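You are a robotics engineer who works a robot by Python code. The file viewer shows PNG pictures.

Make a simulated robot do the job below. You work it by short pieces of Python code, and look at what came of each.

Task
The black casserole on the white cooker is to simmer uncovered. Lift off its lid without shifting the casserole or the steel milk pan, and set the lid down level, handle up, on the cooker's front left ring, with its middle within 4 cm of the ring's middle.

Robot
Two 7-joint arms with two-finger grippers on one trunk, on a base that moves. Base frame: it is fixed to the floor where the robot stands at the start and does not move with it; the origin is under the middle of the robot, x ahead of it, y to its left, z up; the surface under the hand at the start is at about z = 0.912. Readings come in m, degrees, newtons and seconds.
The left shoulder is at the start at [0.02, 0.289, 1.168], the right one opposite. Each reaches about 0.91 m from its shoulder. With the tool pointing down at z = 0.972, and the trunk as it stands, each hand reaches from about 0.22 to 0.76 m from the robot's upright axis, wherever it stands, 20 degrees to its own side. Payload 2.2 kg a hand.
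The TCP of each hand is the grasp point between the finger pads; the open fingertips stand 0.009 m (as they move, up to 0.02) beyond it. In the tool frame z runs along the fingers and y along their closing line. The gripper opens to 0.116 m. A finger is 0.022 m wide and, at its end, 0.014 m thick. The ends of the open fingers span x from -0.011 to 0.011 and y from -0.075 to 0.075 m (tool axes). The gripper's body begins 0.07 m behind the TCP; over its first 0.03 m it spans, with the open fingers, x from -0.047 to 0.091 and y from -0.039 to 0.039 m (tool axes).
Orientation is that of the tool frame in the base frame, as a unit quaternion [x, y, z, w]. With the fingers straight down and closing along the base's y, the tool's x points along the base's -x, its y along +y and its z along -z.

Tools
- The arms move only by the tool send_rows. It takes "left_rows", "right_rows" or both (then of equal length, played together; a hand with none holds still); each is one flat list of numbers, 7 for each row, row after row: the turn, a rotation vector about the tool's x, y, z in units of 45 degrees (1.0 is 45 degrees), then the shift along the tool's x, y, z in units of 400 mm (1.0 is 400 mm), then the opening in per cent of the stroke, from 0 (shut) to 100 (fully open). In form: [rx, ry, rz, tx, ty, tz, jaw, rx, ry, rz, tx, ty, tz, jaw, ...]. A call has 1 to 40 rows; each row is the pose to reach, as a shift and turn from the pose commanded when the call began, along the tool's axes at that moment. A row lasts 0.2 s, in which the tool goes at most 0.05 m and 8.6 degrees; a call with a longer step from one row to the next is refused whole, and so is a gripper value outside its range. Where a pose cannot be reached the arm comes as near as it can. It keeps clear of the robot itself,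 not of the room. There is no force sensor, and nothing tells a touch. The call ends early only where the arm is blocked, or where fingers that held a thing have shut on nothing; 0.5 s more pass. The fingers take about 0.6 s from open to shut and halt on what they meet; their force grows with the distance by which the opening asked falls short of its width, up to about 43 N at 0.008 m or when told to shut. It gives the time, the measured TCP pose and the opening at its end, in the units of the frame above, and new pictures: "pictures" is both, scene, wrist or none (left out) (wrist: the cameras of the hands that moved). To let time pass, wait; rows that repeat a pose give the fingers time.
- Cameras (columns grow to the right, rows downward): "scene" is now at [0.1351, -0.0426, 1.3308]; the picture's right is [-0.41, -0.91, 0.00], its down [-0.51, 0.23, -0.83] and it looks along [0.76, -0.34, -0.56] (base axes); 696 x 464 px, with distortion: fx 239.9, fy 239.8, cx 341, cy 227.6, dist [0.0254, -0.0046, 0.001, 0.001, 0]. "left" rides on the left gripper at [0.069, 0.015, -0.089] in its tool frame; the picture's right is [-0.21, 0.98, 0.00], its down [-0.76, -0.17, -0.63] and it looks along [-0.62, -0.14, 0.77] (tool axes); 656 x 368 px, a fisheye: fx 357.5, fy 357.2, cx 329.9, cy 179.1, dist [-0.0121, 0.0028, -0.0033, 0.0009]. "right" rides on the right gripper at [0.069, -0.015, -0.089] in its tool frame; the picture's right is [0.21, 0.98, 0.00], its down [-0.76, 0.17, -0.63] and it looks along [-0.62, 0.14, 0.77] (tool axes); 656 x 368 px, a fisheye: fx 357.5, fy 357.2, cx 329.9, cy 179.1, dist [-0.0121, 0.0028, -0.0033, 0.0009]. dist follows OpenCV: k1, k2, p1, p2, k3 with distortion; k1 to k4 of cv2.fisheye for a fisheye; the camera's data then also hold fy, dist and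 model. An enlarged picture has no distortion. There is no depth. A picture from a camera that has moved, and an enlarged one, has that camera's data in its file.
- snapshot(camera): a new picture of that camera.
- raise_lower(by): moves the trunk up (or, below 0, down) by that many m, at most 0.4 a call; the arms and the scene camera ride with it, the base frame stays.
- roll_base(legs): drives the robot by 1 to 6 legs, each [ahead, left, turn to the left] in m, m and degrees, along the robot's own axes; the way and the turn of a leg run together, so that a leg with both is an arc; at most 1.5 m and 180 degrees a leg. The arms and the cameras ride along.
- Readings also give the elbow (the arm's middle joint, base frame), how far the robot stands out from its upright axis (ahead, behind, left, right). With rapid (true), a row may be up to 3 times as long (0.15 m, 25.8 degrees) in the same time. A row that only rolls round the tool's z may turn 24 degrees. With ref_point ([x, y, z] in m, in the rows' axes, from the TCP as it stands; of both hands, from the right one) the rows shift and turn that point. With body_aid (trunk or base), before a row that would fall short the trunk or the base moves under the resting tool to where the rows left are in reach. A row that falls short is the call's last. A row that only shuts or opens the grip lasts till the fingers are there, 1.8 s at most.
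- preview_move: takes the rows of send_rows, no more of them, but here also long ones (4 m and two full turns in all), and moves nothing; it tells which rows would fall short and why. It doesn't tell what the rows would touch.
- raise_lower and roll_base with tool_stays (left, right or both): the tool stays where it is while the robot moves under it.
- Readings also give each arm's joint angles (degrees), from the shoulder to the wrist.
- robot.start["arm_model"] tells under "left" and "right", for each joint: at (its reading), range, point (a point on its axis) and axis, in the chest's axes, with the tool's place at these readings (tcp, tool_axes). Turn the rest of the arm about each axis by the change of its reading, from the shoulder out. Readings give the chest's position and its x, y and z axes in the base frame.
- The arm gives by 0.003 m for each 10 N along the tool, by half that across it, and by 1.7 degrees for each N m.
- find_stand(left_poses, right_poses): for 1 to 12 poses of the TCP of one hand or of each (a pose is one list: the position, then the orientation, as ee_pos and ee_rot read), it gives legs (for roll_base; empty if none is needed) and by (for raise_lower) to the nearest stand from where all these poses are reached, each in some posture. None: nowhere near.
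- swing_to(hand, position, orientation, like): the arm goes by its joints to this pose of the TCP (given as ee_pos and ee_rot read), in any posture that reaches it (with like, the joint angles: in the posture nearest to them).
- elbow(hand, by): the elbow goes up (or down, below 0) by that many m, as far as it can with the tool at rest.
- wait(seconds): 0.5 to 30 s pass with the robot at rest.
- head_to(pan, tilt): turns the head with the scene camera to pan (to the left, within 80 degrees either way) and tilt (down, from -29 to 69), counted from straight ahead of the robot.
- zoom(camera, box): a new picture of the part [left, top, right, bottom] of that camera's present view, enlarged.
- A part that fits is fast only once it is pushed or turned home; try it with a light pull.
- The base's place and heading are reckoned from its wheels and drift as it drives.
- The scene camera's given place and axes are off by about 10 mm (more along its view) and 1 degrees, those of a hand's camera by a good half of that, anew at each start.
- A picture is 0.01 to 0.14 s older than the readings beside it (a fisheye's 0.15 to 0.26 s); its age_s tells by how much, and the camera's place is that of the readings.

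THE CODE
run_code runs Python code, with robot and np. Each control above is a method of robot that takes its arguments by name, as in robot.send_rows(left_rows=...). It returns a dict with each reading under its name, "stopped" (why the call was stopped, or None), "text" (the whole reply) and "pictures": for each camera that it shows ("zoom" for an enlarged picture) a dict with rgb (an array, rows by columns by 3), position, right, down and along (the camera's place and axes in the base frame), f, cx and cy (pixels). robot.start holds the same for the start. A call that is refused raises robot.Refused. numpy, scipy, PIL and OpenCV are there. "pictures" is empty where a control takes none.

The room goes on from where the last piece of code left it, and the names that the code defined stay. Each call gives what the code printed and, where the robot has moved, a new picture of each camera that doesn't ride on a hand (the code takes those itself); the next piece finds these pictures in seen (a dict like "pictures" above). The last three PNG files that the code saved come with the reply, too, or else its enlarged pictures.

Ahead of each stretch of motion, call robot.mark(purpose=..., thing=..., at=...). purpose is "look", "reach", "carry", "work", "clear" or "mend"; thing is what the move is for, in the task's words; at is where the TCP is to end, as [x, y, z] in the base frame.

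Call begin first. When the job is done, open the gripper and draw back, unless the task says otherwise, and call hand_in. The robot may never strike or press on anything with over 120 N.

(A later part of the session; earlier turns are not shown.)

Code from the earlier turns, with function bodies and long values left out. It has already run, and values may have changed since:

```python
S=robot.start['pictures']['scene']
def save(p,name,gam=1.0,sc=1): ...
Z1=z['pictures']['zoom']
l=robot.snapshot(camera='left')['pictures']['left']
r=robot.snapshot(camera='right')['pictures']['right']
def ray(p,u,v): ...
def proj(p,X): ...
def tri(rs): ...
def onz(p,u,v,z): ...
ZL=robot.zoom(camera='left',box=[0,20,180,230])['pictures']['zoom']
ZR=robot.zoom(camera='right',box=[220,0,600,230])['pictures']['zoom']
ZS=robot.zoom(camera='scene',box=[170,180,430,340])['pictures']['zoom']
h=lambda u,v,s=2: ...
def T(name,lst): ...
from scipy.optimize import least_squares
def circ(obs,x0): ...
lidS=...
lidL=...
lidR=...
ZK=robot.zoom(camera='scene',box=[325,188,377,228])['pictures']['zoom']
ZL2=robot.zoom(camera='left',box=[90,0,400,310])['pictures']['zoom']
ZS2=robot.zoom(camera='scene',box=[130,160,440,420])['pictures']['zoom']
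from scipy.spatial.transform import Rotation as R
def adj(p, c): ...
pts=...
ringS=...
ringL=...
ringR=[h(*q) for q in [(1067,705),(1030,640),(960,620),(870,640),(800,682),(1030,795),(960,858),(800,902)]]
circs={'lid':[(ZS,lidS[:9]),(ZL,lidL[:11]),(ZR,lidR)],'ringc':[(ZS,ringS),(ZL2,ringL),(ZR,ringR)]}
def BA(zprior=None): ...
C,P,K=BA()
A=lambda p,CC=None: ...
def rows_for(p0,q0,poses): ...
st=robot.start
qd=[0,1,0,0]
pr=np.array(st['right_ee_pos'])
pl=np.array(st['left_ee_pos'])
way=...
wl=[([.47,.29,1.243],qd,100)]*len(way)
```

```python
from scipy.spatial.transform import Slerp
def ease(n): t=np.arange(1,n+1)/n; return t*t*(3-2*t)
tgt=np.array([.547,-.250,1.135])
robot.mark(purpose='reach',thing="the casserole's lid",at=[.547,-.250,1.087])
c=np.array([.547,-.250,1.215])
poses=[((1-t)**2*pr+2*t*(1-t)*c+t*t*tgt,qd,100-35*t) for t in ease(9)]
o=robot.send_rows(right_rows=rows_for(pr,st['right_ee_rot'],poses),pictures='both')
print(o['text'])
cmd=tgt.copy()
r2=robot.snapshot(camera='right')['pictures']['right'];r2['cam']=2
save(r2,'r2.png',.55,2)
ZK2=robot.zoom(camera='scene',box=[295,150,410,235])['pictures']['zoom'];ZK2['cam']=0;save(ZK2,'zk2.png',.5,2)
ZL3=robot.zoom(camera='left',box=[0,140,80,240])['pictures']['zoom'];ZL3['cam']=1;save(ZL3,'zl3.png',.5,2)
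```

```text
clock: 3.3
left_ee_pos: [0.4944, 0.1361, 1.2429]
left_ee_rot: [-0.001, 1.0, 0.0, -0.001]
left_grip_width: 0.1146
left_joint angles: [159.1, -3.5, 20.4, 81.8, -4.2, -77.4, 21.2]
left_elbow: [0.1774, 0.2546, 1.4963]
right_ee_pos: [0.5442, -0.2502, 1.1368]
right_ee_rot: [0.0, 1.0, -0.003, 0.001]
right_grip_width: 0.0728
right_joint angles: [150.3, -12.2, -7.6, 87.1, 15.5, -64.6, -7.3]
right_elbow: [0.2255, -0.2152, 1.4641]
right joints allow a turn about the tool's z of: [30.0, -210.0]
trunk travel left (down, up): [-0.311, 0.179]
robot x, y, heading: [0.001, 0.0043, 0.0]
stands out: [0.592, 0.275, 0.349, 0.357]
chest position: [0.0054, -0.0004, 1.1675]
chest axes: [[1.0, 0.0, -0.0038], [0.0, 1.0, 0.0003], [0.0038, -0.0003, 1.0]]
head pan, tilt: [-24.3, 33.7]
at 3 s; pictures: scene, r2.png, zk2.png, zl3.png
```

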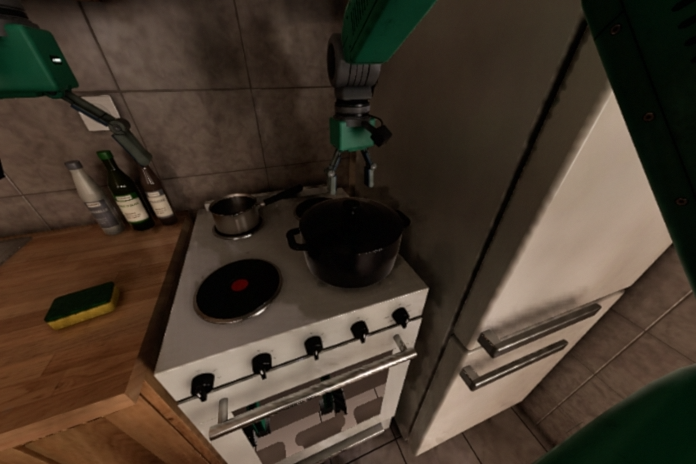

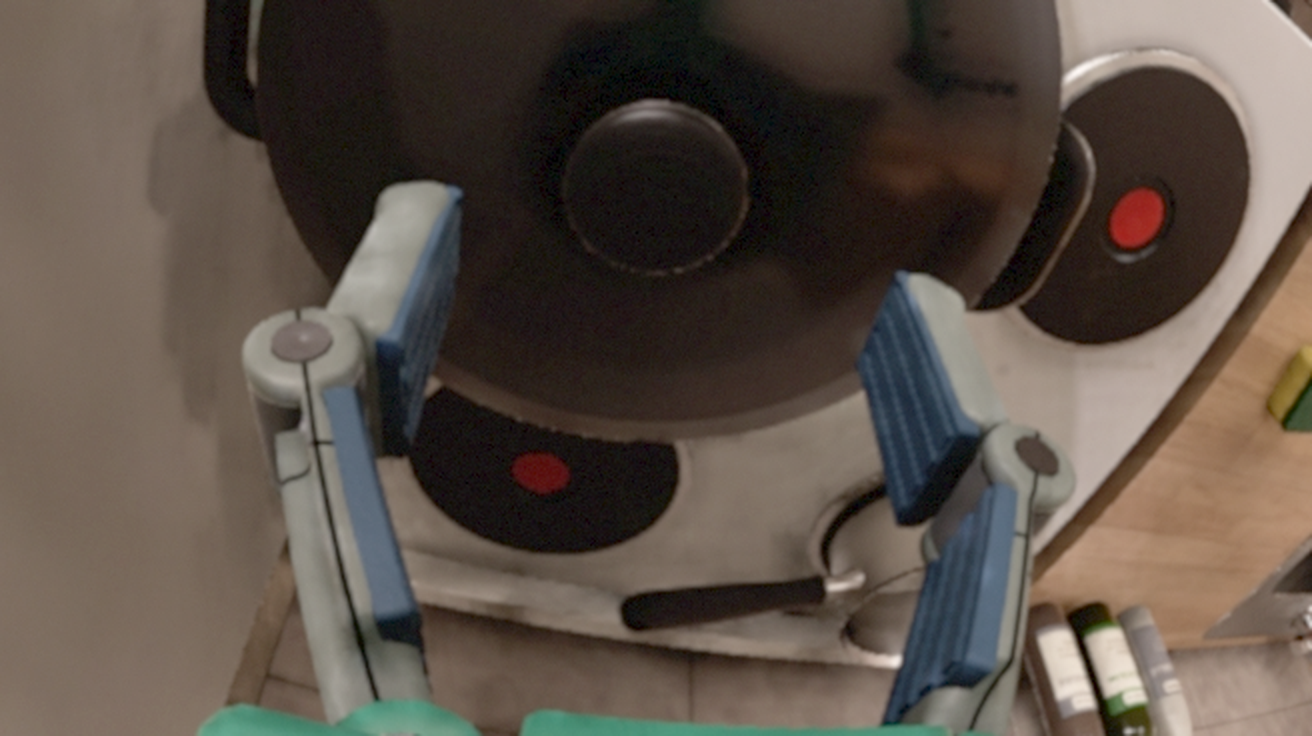

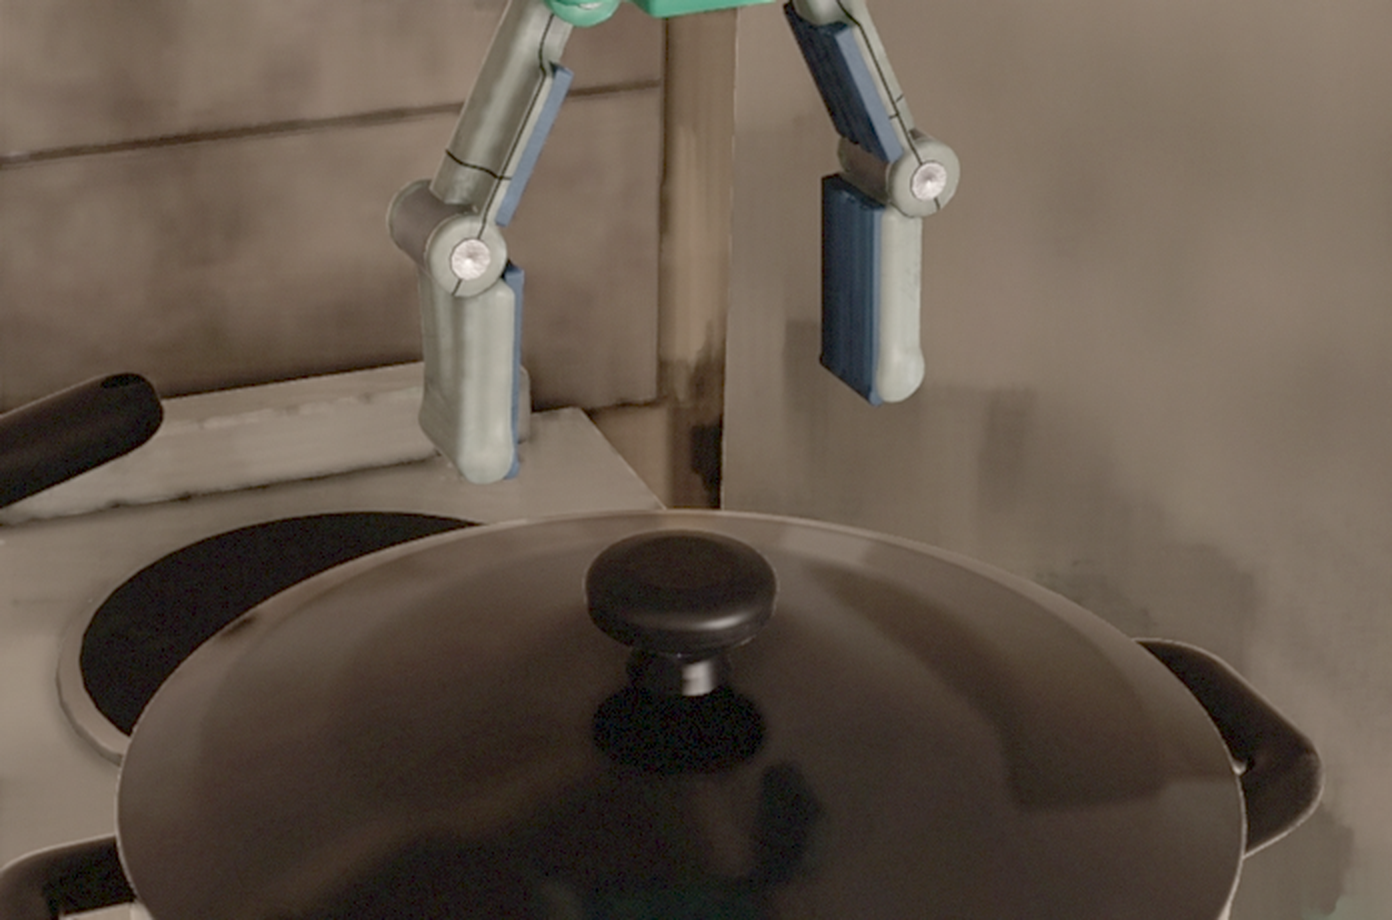

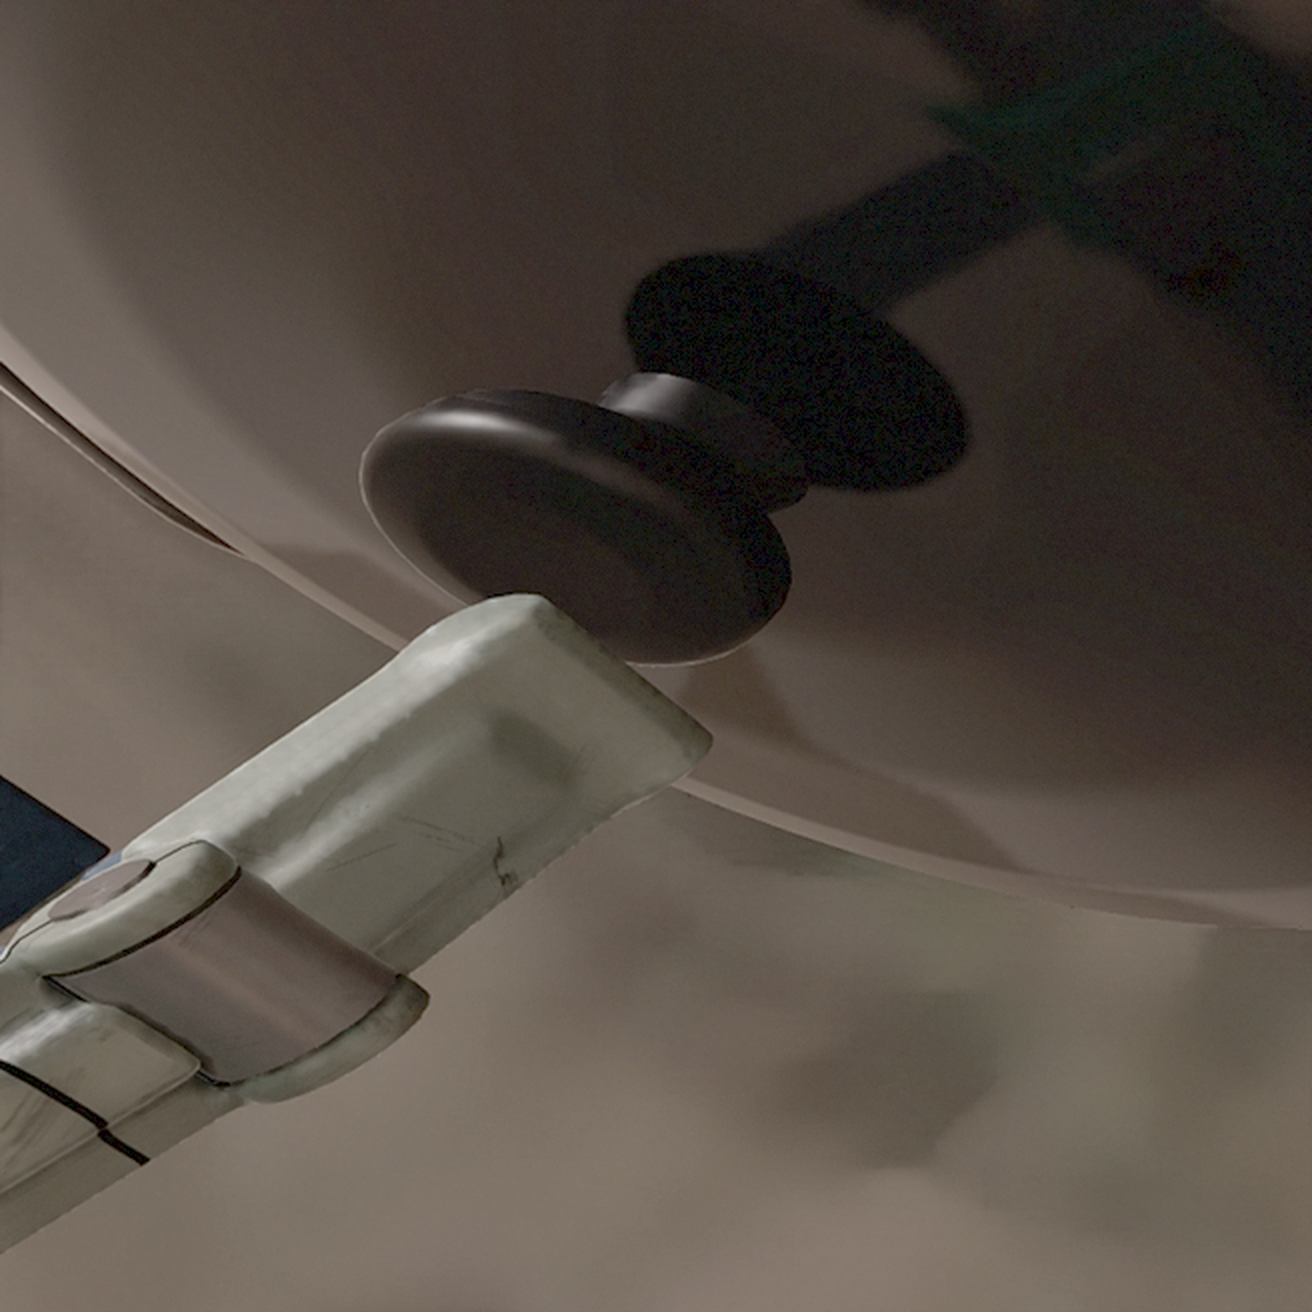

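```python
pts['knob']+= [(r2,h(656,187)),(ZK2,h(681,593)),(ZL3,h(576,528))]
pts['ring']+= [(r2,h(1138,218))]
pts['mh']+=[(r2,h(825,590))]
pts['r3']=[(r2,h(541,473)),(ZR,h(277,1026))]
circs['lid'].append((r2,[h(*q) for q in [(258,80),(275,180),(320,270),(520,419),(650,441),(770,426),(850,397),(1010,258),(1050,165),(1060,60)]]))
w=o['right_grip_width']/2;tp=np.array(o['right_ee_pos']);tR=R.from_quat(o['right_ee_rot'])
fing=[(r2,h(461,189),1,-1),(r2,h(460,265),-1,-1),(r2,h(897,272),1,1),(r2,h(857,362),-1,1),(ZK2,h(875,405),1,-1),(ZK2,h(820,362),-1,-1),(ZK2,h(519,476),1,1)]
def BA(zprior=None):
    names=list(pts);X0=[tri([ray(p,*uv) for p,uv in pts[n]])[0] for n in names]
    x0=np.r_[np.zeros(18),np.ravel(X0),.547,-.252,1.04,.121,.565,.02,.925,.09,.017,w]
    def unpack(x):
        C=x[:18].reshape(3,6);P=dict(zip(names,x[18:18+3*len(names)].reshape(-1,3)));K=dict(zip(circs,x[18+3*len(names):-2].reshape(-1,4)));return C,P,K
    def res(x):
        C,P,K=unpack(x);o=[]
        for i in range(3):
            s=1 if i==0 else .55
            o+=list(C[i,:3]/np.radians(.7*s))+list(C[i,3:]/(np.array([.007,.007,.012])*s))
        for n in names:
            for p,uv in pts[n]:
                oo,d=ray(adj(p,C[p['cam']]),*uv);o+=list(np.cross(P[n]-oo,d)/(.001 if n in('knob','ring') else .002))
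        for n in circs:
            for p,uvs in circs[n]:
                q=adj(p,C[p['cam']])
                for uv in uvs:
                    Q=onz(q,*uv,K[n][2]);o.append((np.hypot(*(Q[:2]-K[n][:2]))-K[n][3])/.0015)
        for p,uv,a,b in fing:
            oo,d=ray(adj(p,C[p['cam']]),*uv);o+=list(np.cross(tp+tR.apply([.011*a,x[-1]*b,x[-2]])-oo,d)/.001)
        o+=[(x[-2]-.0165)/.0015,(x[-1]-w)/.001]
        zs=np.array([P[n][2] for n in('FR','FL','BL','BR')]);o+=list((zs-zs.mean())/.0015)
        if zprior:o.append((zs.mean()-zprior)/.002)
        o+=list((P['knob'][:2]-K['lid'][:2])/.001)+list((P['ring'][:2]-K['ringc'][:2])/.001)
        return o
    s=least_squares(res,x0);C,P,K=unpack(s.x)
    print('cost',s.cost,len(s.fun),s.x[-2:]);print(np.degrees(C[:,:3]),C[:,3:]);[print(n,v) for n,v in {**P,**K}.items()]
    return C,P,K
C,P,K=BA()
C2,P2,K2=BA(.912)
# knob foot height
oo,d=ray(A(ZK),*h(686,548));t=np.dot(P['knob'][:2]-oo[:2],d[:2])/np.dot(d[:2],d[:2]);print('foot',oo+t*d)
oo,d=ray(A(ZK),*h(692,325));t=np.dot(P['knob'][:2]-oo[:2],d[:2])/np.dot(d[:2],d[:2]);print('top',oo+t*d)
```

```text
cost 46.71859710639641 204 [0.0164 0.0379]
[[-0.1369 -0.9882 -0.133 ]
 [ 0.1012  0.0335 -0.2283]
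 [ 0.5763  0.1882  0.3179]] [[ 0.0092  0.0018 -0.0186]
 [-0.0037  0.0001  0.0073]
 [-0.0019  0.0027  0.0045]]
knob [ 0.5482 -0.2532  1.0789]
ring [0.5648 0.0192 0.9231]
FR [ 0.3897 -0.3774  0.9147]
FL [0.4222 0.1611 0.9152]
BL [1.0055 0.1263 0.9155]
BR [ 0.9703 -0.4138  0.9152]
mh [ 0.8301 -0.0859  0.9842]
mt [ 0.831  -0.2036  1.0113]
r3 [ 0.8254 -0.2701  0.922 ]
lid [ 0.5492 -0.2526  1.0356  0.1219]
ringc [0.5652 0.0191 0.9216 0.0879]
cost 47.082489266638866 205 [0.0169 0.0379]
[[-0.1733 -0.9957 -0.1433]
 [ 0.1073  0.0826 -0.2105]
 [ 0.571   0.1636  0.3112]] [[ 0.0093  0.002  -0.019 ]
 [-0.0033 -0.0001  0.0072]
 [-0.0019  0.0024  0.0048]]
knob [ 0.5485 -0.2533  1.0781]
ring [0.5652 0.0197 0.9218]
FR [ 0.3899 -0.3782  0.9126]
FL [0.4227 0.1625 0.913 ]
BL [1.0087 0.1273 0.9131]
BR [ 0.973  -0.4146  0.9129]
mh [ 0.8311 -0.0856  0.9831]
mt [ 0.832  -0.2035  1.0102]
r3 [ 0.8258 -0.2702  0.9213]
lid [ 0.5495 -0.2526  1.0348  0.1221]
ringc [0.5656 0.0196 0.9203 0.0881]
foot [ 0.5482 -0.2531  1.0603]
top [ 0.5481 -0.2533  1.0855]
at 3 s; pictures: none, as the robot has not moved
```

```python
cmd=np.array([.5455,-.250,1.136]);qc=qd
tgt=np.array([.5487,-.253,1.0845])
robot.mark(purpose='reach',thing="the casserole's lid",at=tgt.tolist())
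poses=[(cmd+(tgt-cmd)*t,qd,65-13*t) for t in ease(5)]
o=robot.send_rows(right_rows=rows_for(cmd,qc,poses),pictures='wrist');cmd=tgt.copy()
print(o['stopped'],o['right_ee_pos'],o['right_ee_rot'],o['right_grip_width'])
r3=robot.snapshot(camera='right')['pictures']['right'];r3['cam']=2
save(r3,'r3.png',.55,2)
print('expected knob px (x2)',proj(A(r3),P['knob'])*2+.5)
ZK3=robot.zoom(camera='scene',box=[315,175,390,230])['pictures']['zoom'];ZK3['cam']=0;save(ZK3,'zk3.png',.5,1.5)
ZL4=robot.zoom(camera='left',box=[0,140,80,240])['pictures']['zoom'];ZL4['cam']=1;save(ZL4,'zl4.png',.5,1.5)
```

```text
None [0.5495, -0.2522, 1.0856] [0.0, 1.0, 0.001, 0.001] 0.0605
expected knob px (x2) [[671.2687 314.5413]]
at 5 s; pictures: scene, r3.png, zk3.png, zl4.png
```

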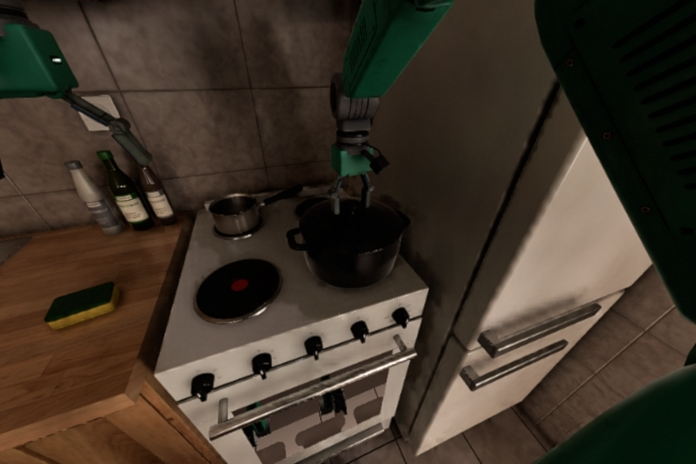

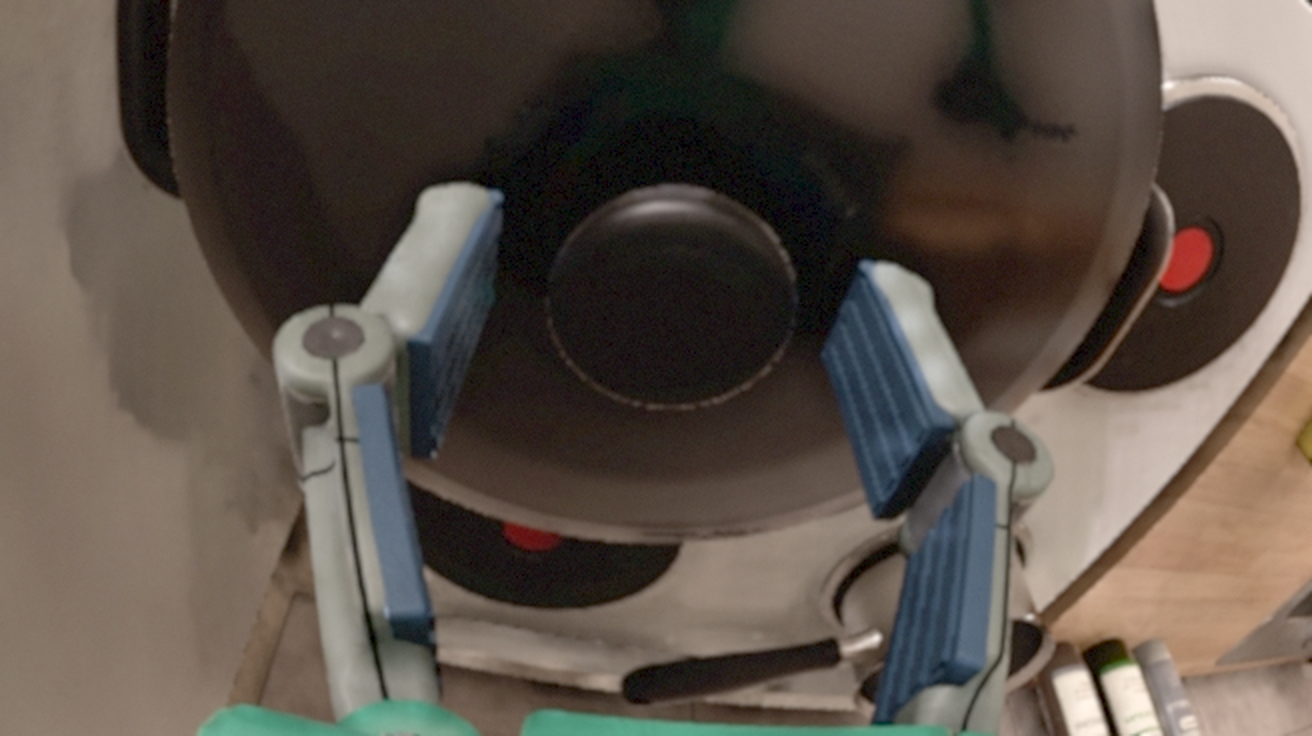

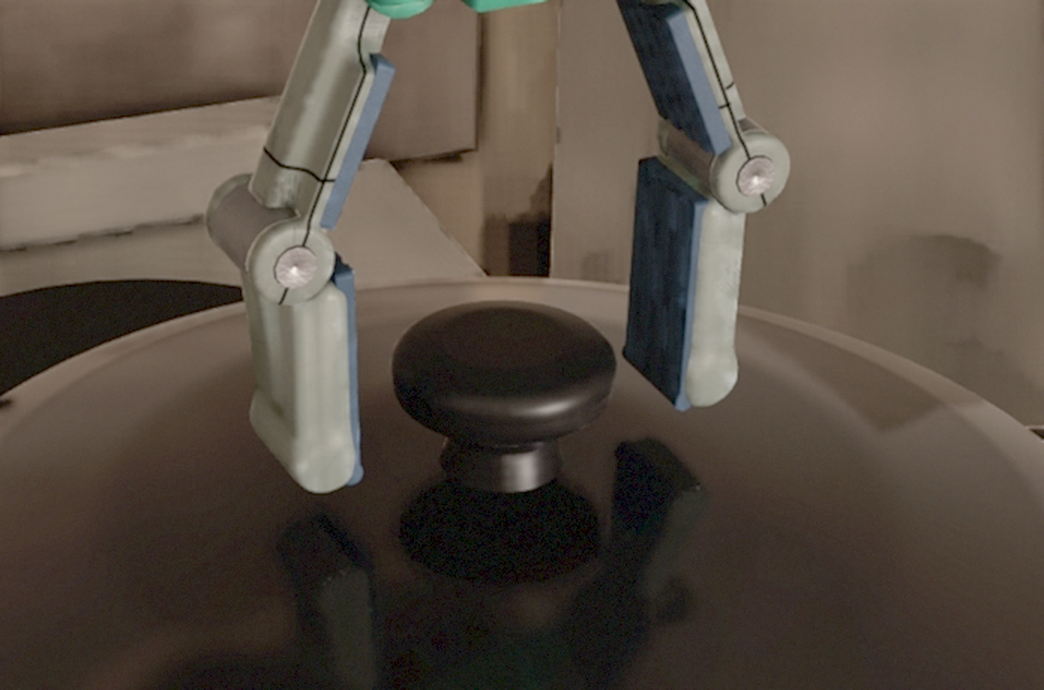

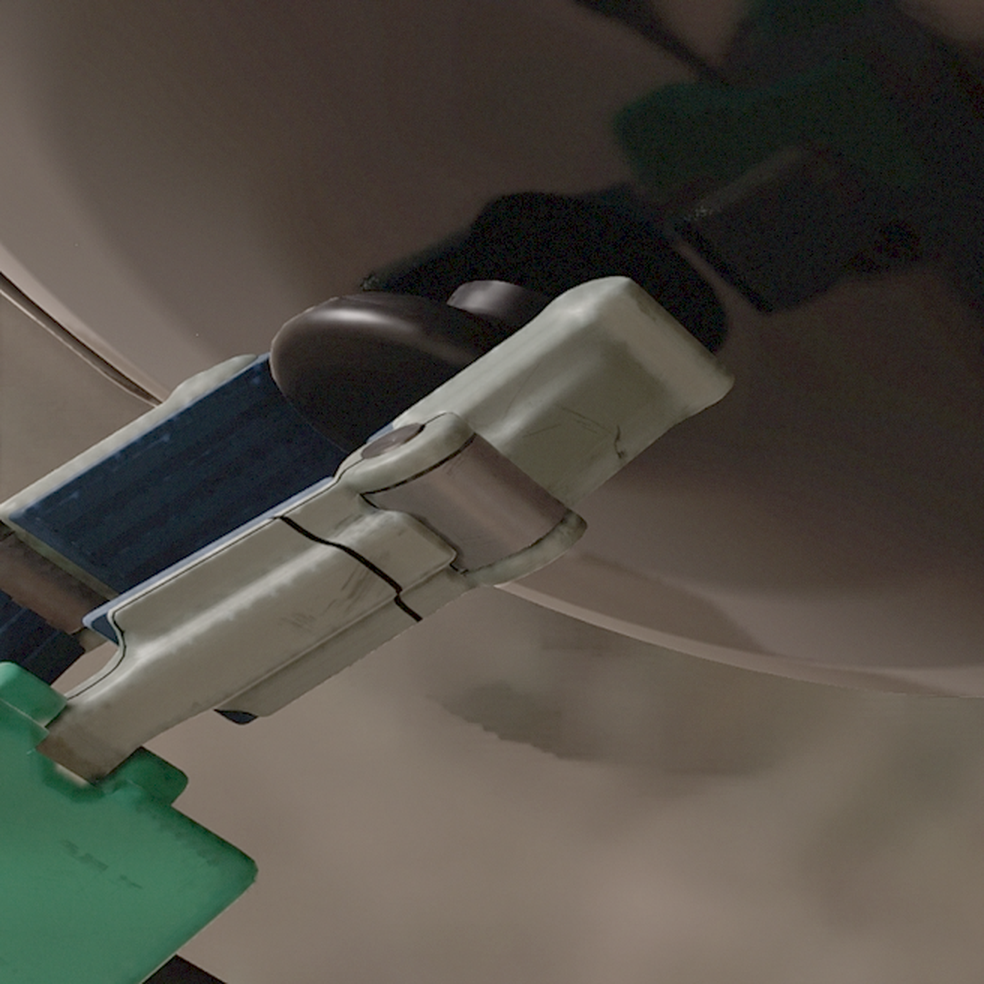

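```python
tgt=cmd+[-.0015,-.0005,-.002]
robot.mark(purpose='reach',thing="the casserole's lid",at=tgt.tolist())
poses=[(tgt,qd,44),(tgt,qd,0)]
o=robot.send_rows(right_rows=rows_for(cmd,qc,poses),pictures='wrist');cmd=tgt.copy()
print(o['stopped'],o['clock'],o['right_ee_pos'],o['right_ee_rot'],o['right_grip_width'])
grasp=np.array(o['right_ee_pos'])
r4=robot.snapshot(camera='right')['pictures']['right'];r4['cam']=2
save(r4,'r4.png',.55,2)
ZK4=robot.zoom(camera='scene',box=[315,175,390,230])['pictures']['zoom'];ZK4['cam']=0;save(ZK4,'zk4.png',.5,1.5)
```

```text
None 5.8 [0.5458, -0.2537, 1.0843] [0.0, 1.0, 0.001, 0.0] 0.0355
at 6 s; pictures: scene, r4.png, zk4.png
```

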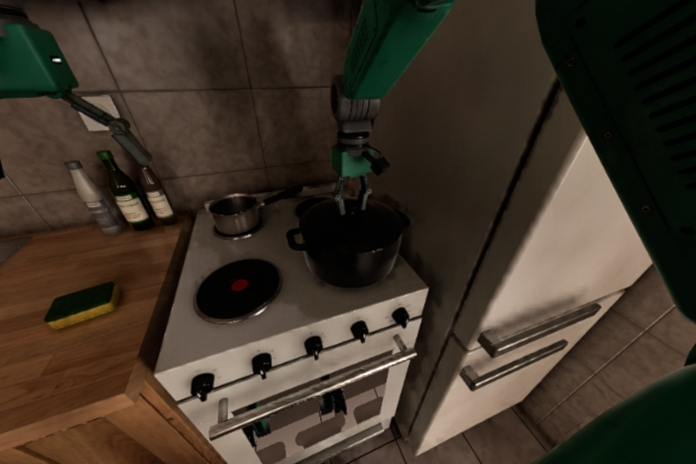

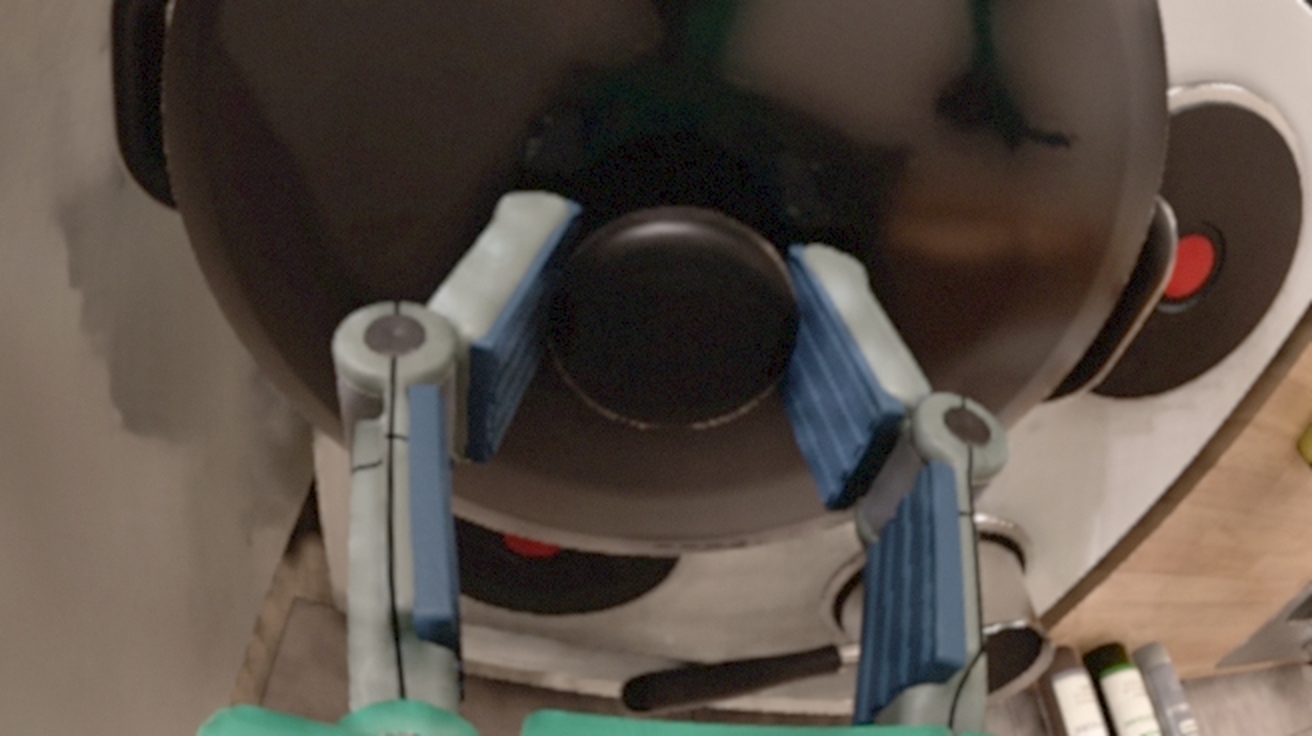

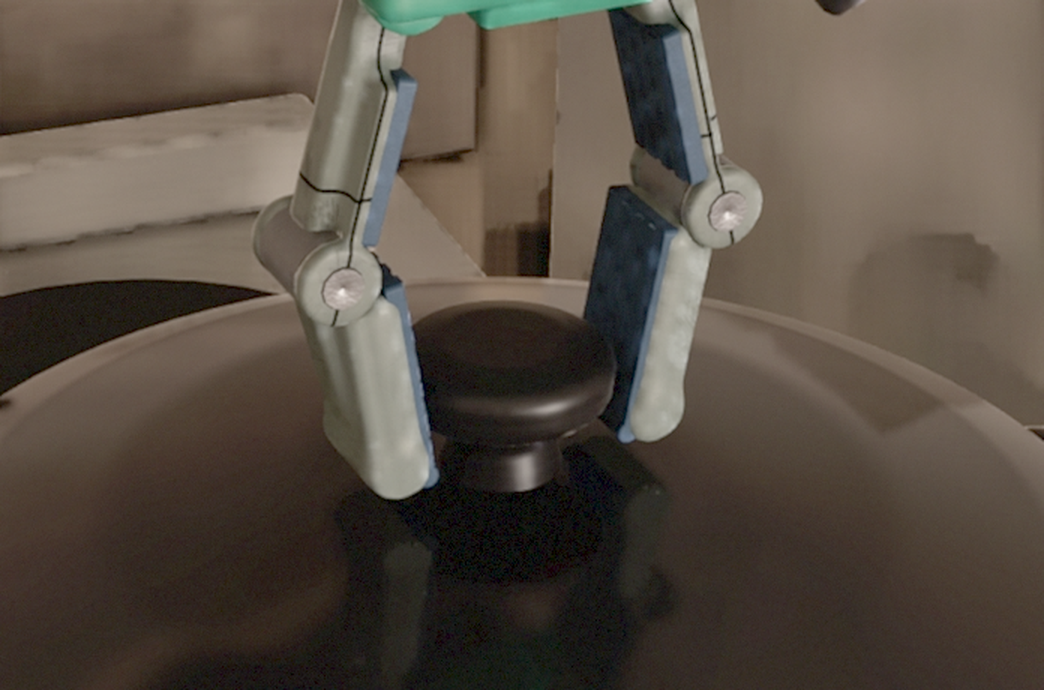

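```python
tgt=cmd+[0,0,.06]
robot.mark(purpose='carry',thing="the casserole's lid",at=tgt.tolist())
cl=np.array(o['left_ee_pos']);tl=cl+[-.02,.15,0]
poses=[(cmd+(tgt-cmd)*t,qd,0) for t in ease(7)]
lp=[(cl+(tl-cl)*t,qd,100) for t in ease(7)]
o=robot.send_rows(right_rows=rows_for(cmd,qc,poses),left_rows=rows_for(cl,qd,lp),pictures='wrist');cmd=tgt.copy()
print(o['text'])
r5=robot.snapshot(camera='right')['pictures']['right'];r5['cam']=2
save(r5,'r5.png',.55,2)
Z5=robot.zoom(camera='scene',box=[270,160,430,290])['pictures']['zoom'];Z5['cam']=0;save(Z5,'z5.png',.5,2)
l5=robot.snapshot(camera='left')['pictures']['left'];l5['cam']=1
save(l5,'l5.png',.55,2)
```

```text
clock: 8.3
left_ee_pos: [0.4738, 0.2873, 1.2434]
left_ee_rot: [-0.001, 1.0, 0.0, -0.001]
left_grip_width: 0.1146
left_joint angles: [165.7, 9.5, 10.3, 92.1, -12.1, -75.4, 10.9]
left_elbow: [0.1397, 0.3433, 1.5088]
right_ee_pos: [0.5487, -0.2519, 1.1438]
right_ee_rot: [0.0, 1.0, 0.002, -0.001]
right_grip_width: 0.0355
right_joint angles: [150.3, -11.7, -8.0, 85.8, 15.6, -66.1, -7.7]
right_elbow: [0.2222, -0.2189, 1.4609]
left joints allow a turn about the tool's z of: [220.0, -140.0]
right joints allow a turn about the tool's z of: [30.0, -210.0]
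trunk travel left (down, up): [-0.311, 0.179]
robot x, y, heading: [0.001, 0.0043, 0.0]
stands out: [0.595, 0.275, 0.406, 0.356]
chest position: [0.0067, -0.0, 1.1666]
chest axes: [[1.0, 0.0, -0.005], [0.0, 1.0, 0.0001], [0.005, -0.0001, 1.0]]
head pan, tilt: [-24.3, 33.7]
at 8 s; pictures: scene, r5.png, z5.png, l5.png
```

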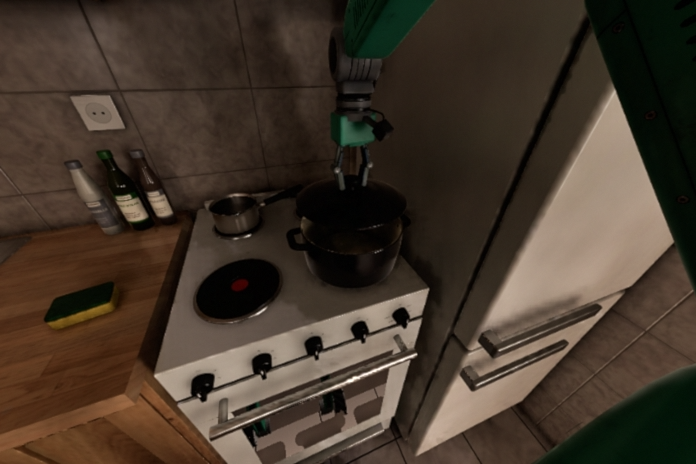

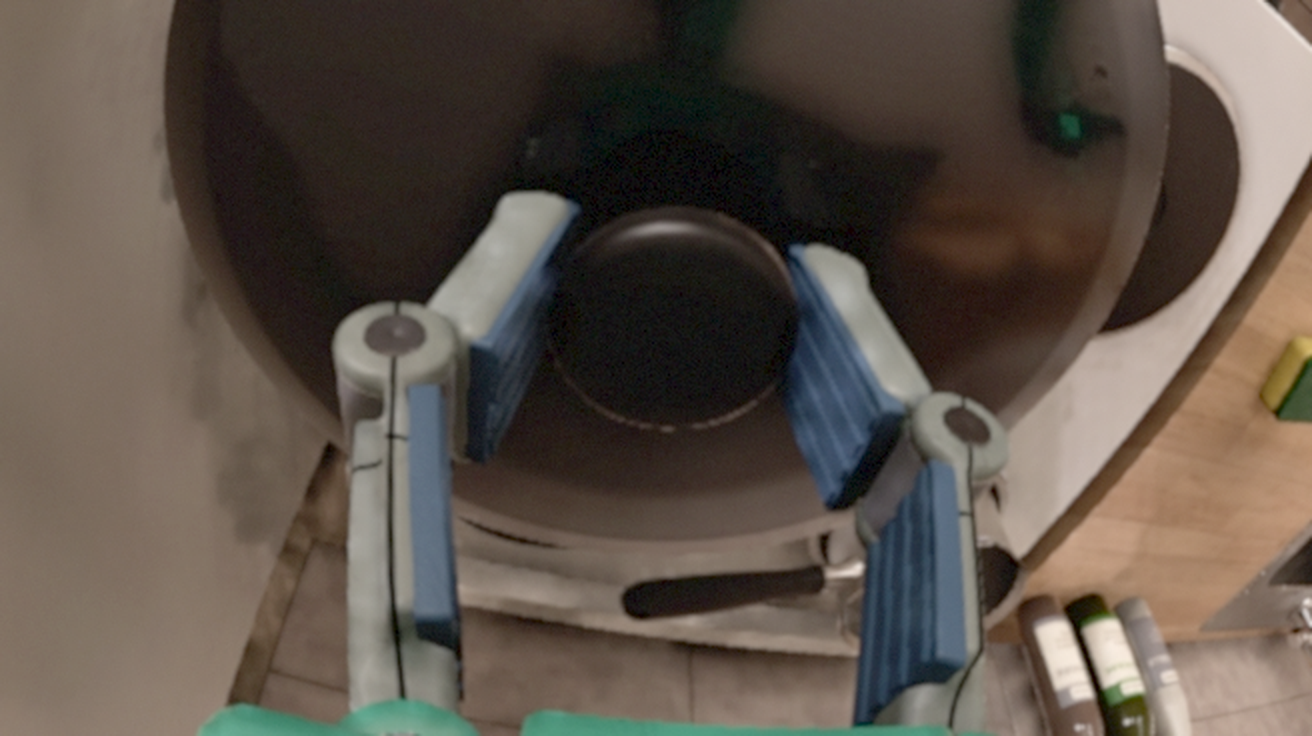

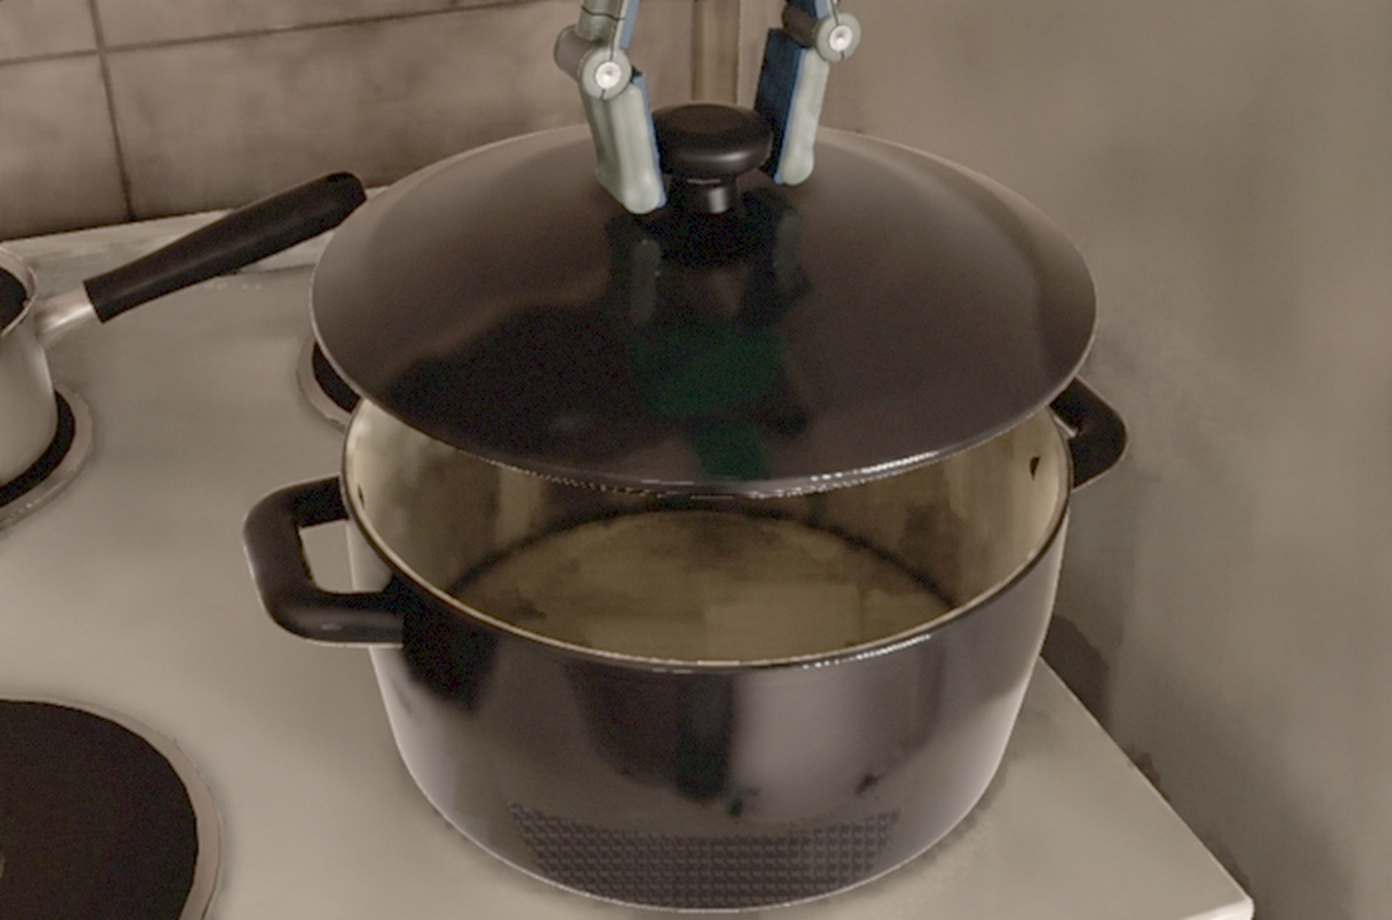

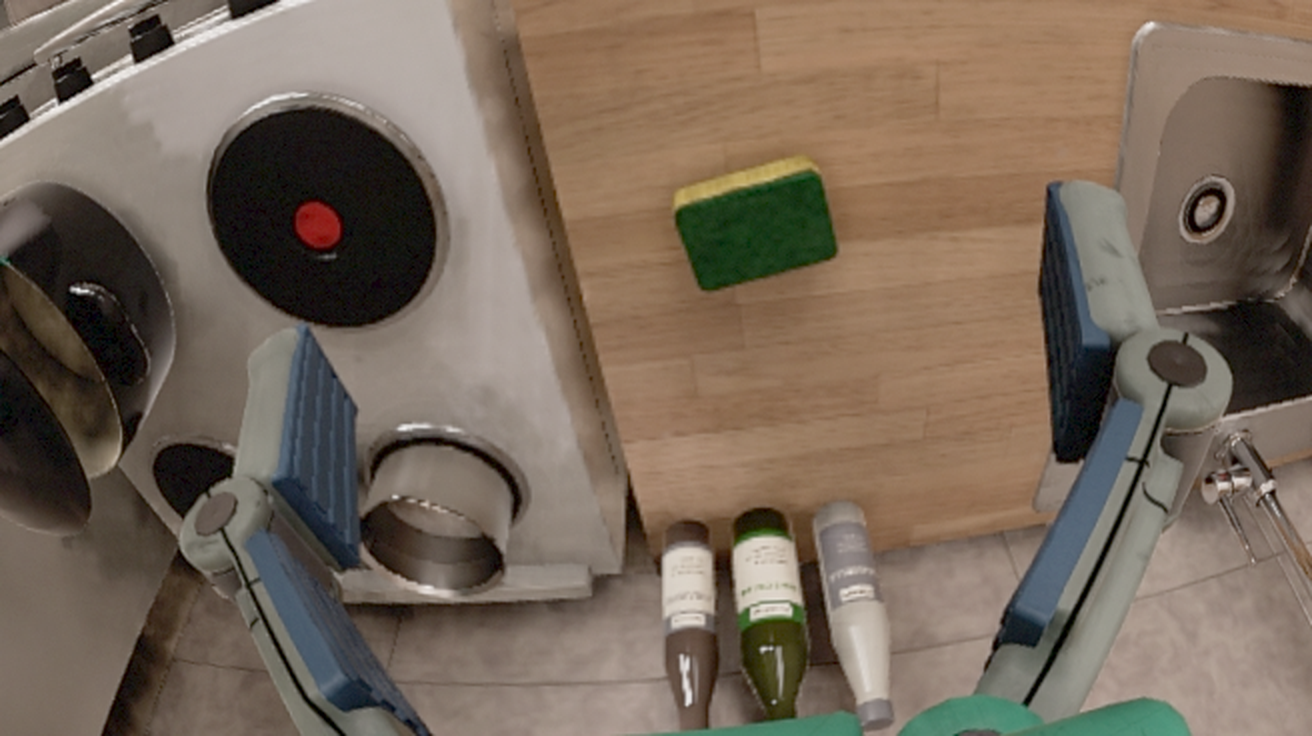

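```python
print(tri([ray(A(l5),*h(319,225)),ray(A(ZL2),*h(787,409)),ray(A(r2),*h(1138,218))]))
from scipy.interpolate import BSpline
cp=np.array([cmd,[.553,-.15,1.145],[.561,-.01,1.145],[.564,.052,1.14],[.564,.055,1.09],[.564,.053,1.04],[.564,.024,1.012],[.564,.022,.992]])
k=3;kn=np.r_[[0]*k,np.linspace(0,1,len(cp)-k+1),[1]*k];cv=BSpline(kn,cp,k)(np.linspace(0,1,600))
s=np.r_[0,np.cumsum(np.linalg.norm(np.diff(cv,axis=0),axis=1))]
path=np.stack([np.interp(ease(21)*s[-1],s,cv[:,i]) for i in range(3)],1)
print(path)
robot.mark(purpose='carry',thing="the casserole's lid",at=[.564,.022,.972])
o=robot.send_rows(right_rows=rows_for(cmd,qc,[(p,qd,0) for p in path]),pictures='wrist');cmd=path[-1].copy()
print(o['text'])
r6=robot.snapshot(camera='right')['pictures']['right'];r6['cam']=2
save(r6,'r6.png',.55,2)
Z6=robot.zoom(camera='scene',box=[160,220,330,345])['pictures']['zoom'];Z6['cam']=0;save(Z6,'z6.png',.5,2)
L6=robot.zoom(camera='left',box=[30,20,260,220])['pictures']['zoom'];L6['cam']=1;save(L6,'l6.png',.5,2)
```

```text
(array([0.5645, 0.0199, 0.9225]), [np.float64(0.0014043939996793839), np.float64(0.0012019766295358484), np.float64(0.000739042308558697)])
[[ 0.5474 -0.2505  1.1426]
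 [ 0.5478 -0.2421  1.1428]
 [ 0.5486 -0.2287  1.1431]
 [ 0.5496 -0.2109  1.1434]
 [ 0.5508 -0.1894  1.1438]
 [ 0.5522 -0.1647  1.1442]
 [ 0.5537 -0.1373  1.1445]
 [ 0.5554 -0.1079  1.1446]
 [ 0.5571 -0.0771  1.1446]
 [ 0.5589 -0.0454  1.1443]
 [ 0.5607 -0.0134  1.1436]
 [ 0.5623  0.0182  1.1412]
 [ 0.5637  0.0456  1.1289]
 [ 0.564   0.0538  1.1011]
 [ 0.564   0.0539  1.0738]
 [ 0.564   0.0495  1.0495]
 [ 0.564   0.0396  1.0303]
 [ 0.564   0.0301  1.0153]
 [ 0.564   0.0245  1.0031]
 [ 0.564   0.0224  0.9949]
 [ 0.564   0.022   0.992 ]]
clock: 13.4
left_ee_pos: [0.4741, 0.2886, 1.2448]
left_ee_rot: [-0.001, 1.0, 0.0, -0.002]
left_grip_width: 0.1146
left_joint angles: [165.8, 9.4, 10.4, 92.0, -12.0, -75.6, 11.0]
left_elbow: [0.1371, 0.3427, 1.5081]
right_ee_pos: [0.5634, 0.0203, 0.9915]
right_ee_rot: [0.0, 1.0, 0.002, -0.001]
right_grip_width: 0.0355
right_joint angles: [123.3, -13.4, 35.7, 66.1, -25.9, -61.6, 44.0]
right_elbow: [0.3281, -0.1873, 1.3408]
right joints allow a turn about the tool's z of: [50.0, -230.0]
trunk travel left (down, up): [-0.311, 0.179]
robot x, y, heading: [0.001, 0.0043, 0.0]
stands out: [0.621, 0.275, 0.408, 0.356]
chest position: [0.0063, 0.002, 1.1643]
chest axes: [[1.0, 0.0, -0.0056], [0.0, 1.0, -0.0018], [0.0056, 0.0018, 1.0]]
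head pan, tilt: [-24.3, 33.7]
at 13 s; pictures: scene, r6.png, z6.png, l6.png
```

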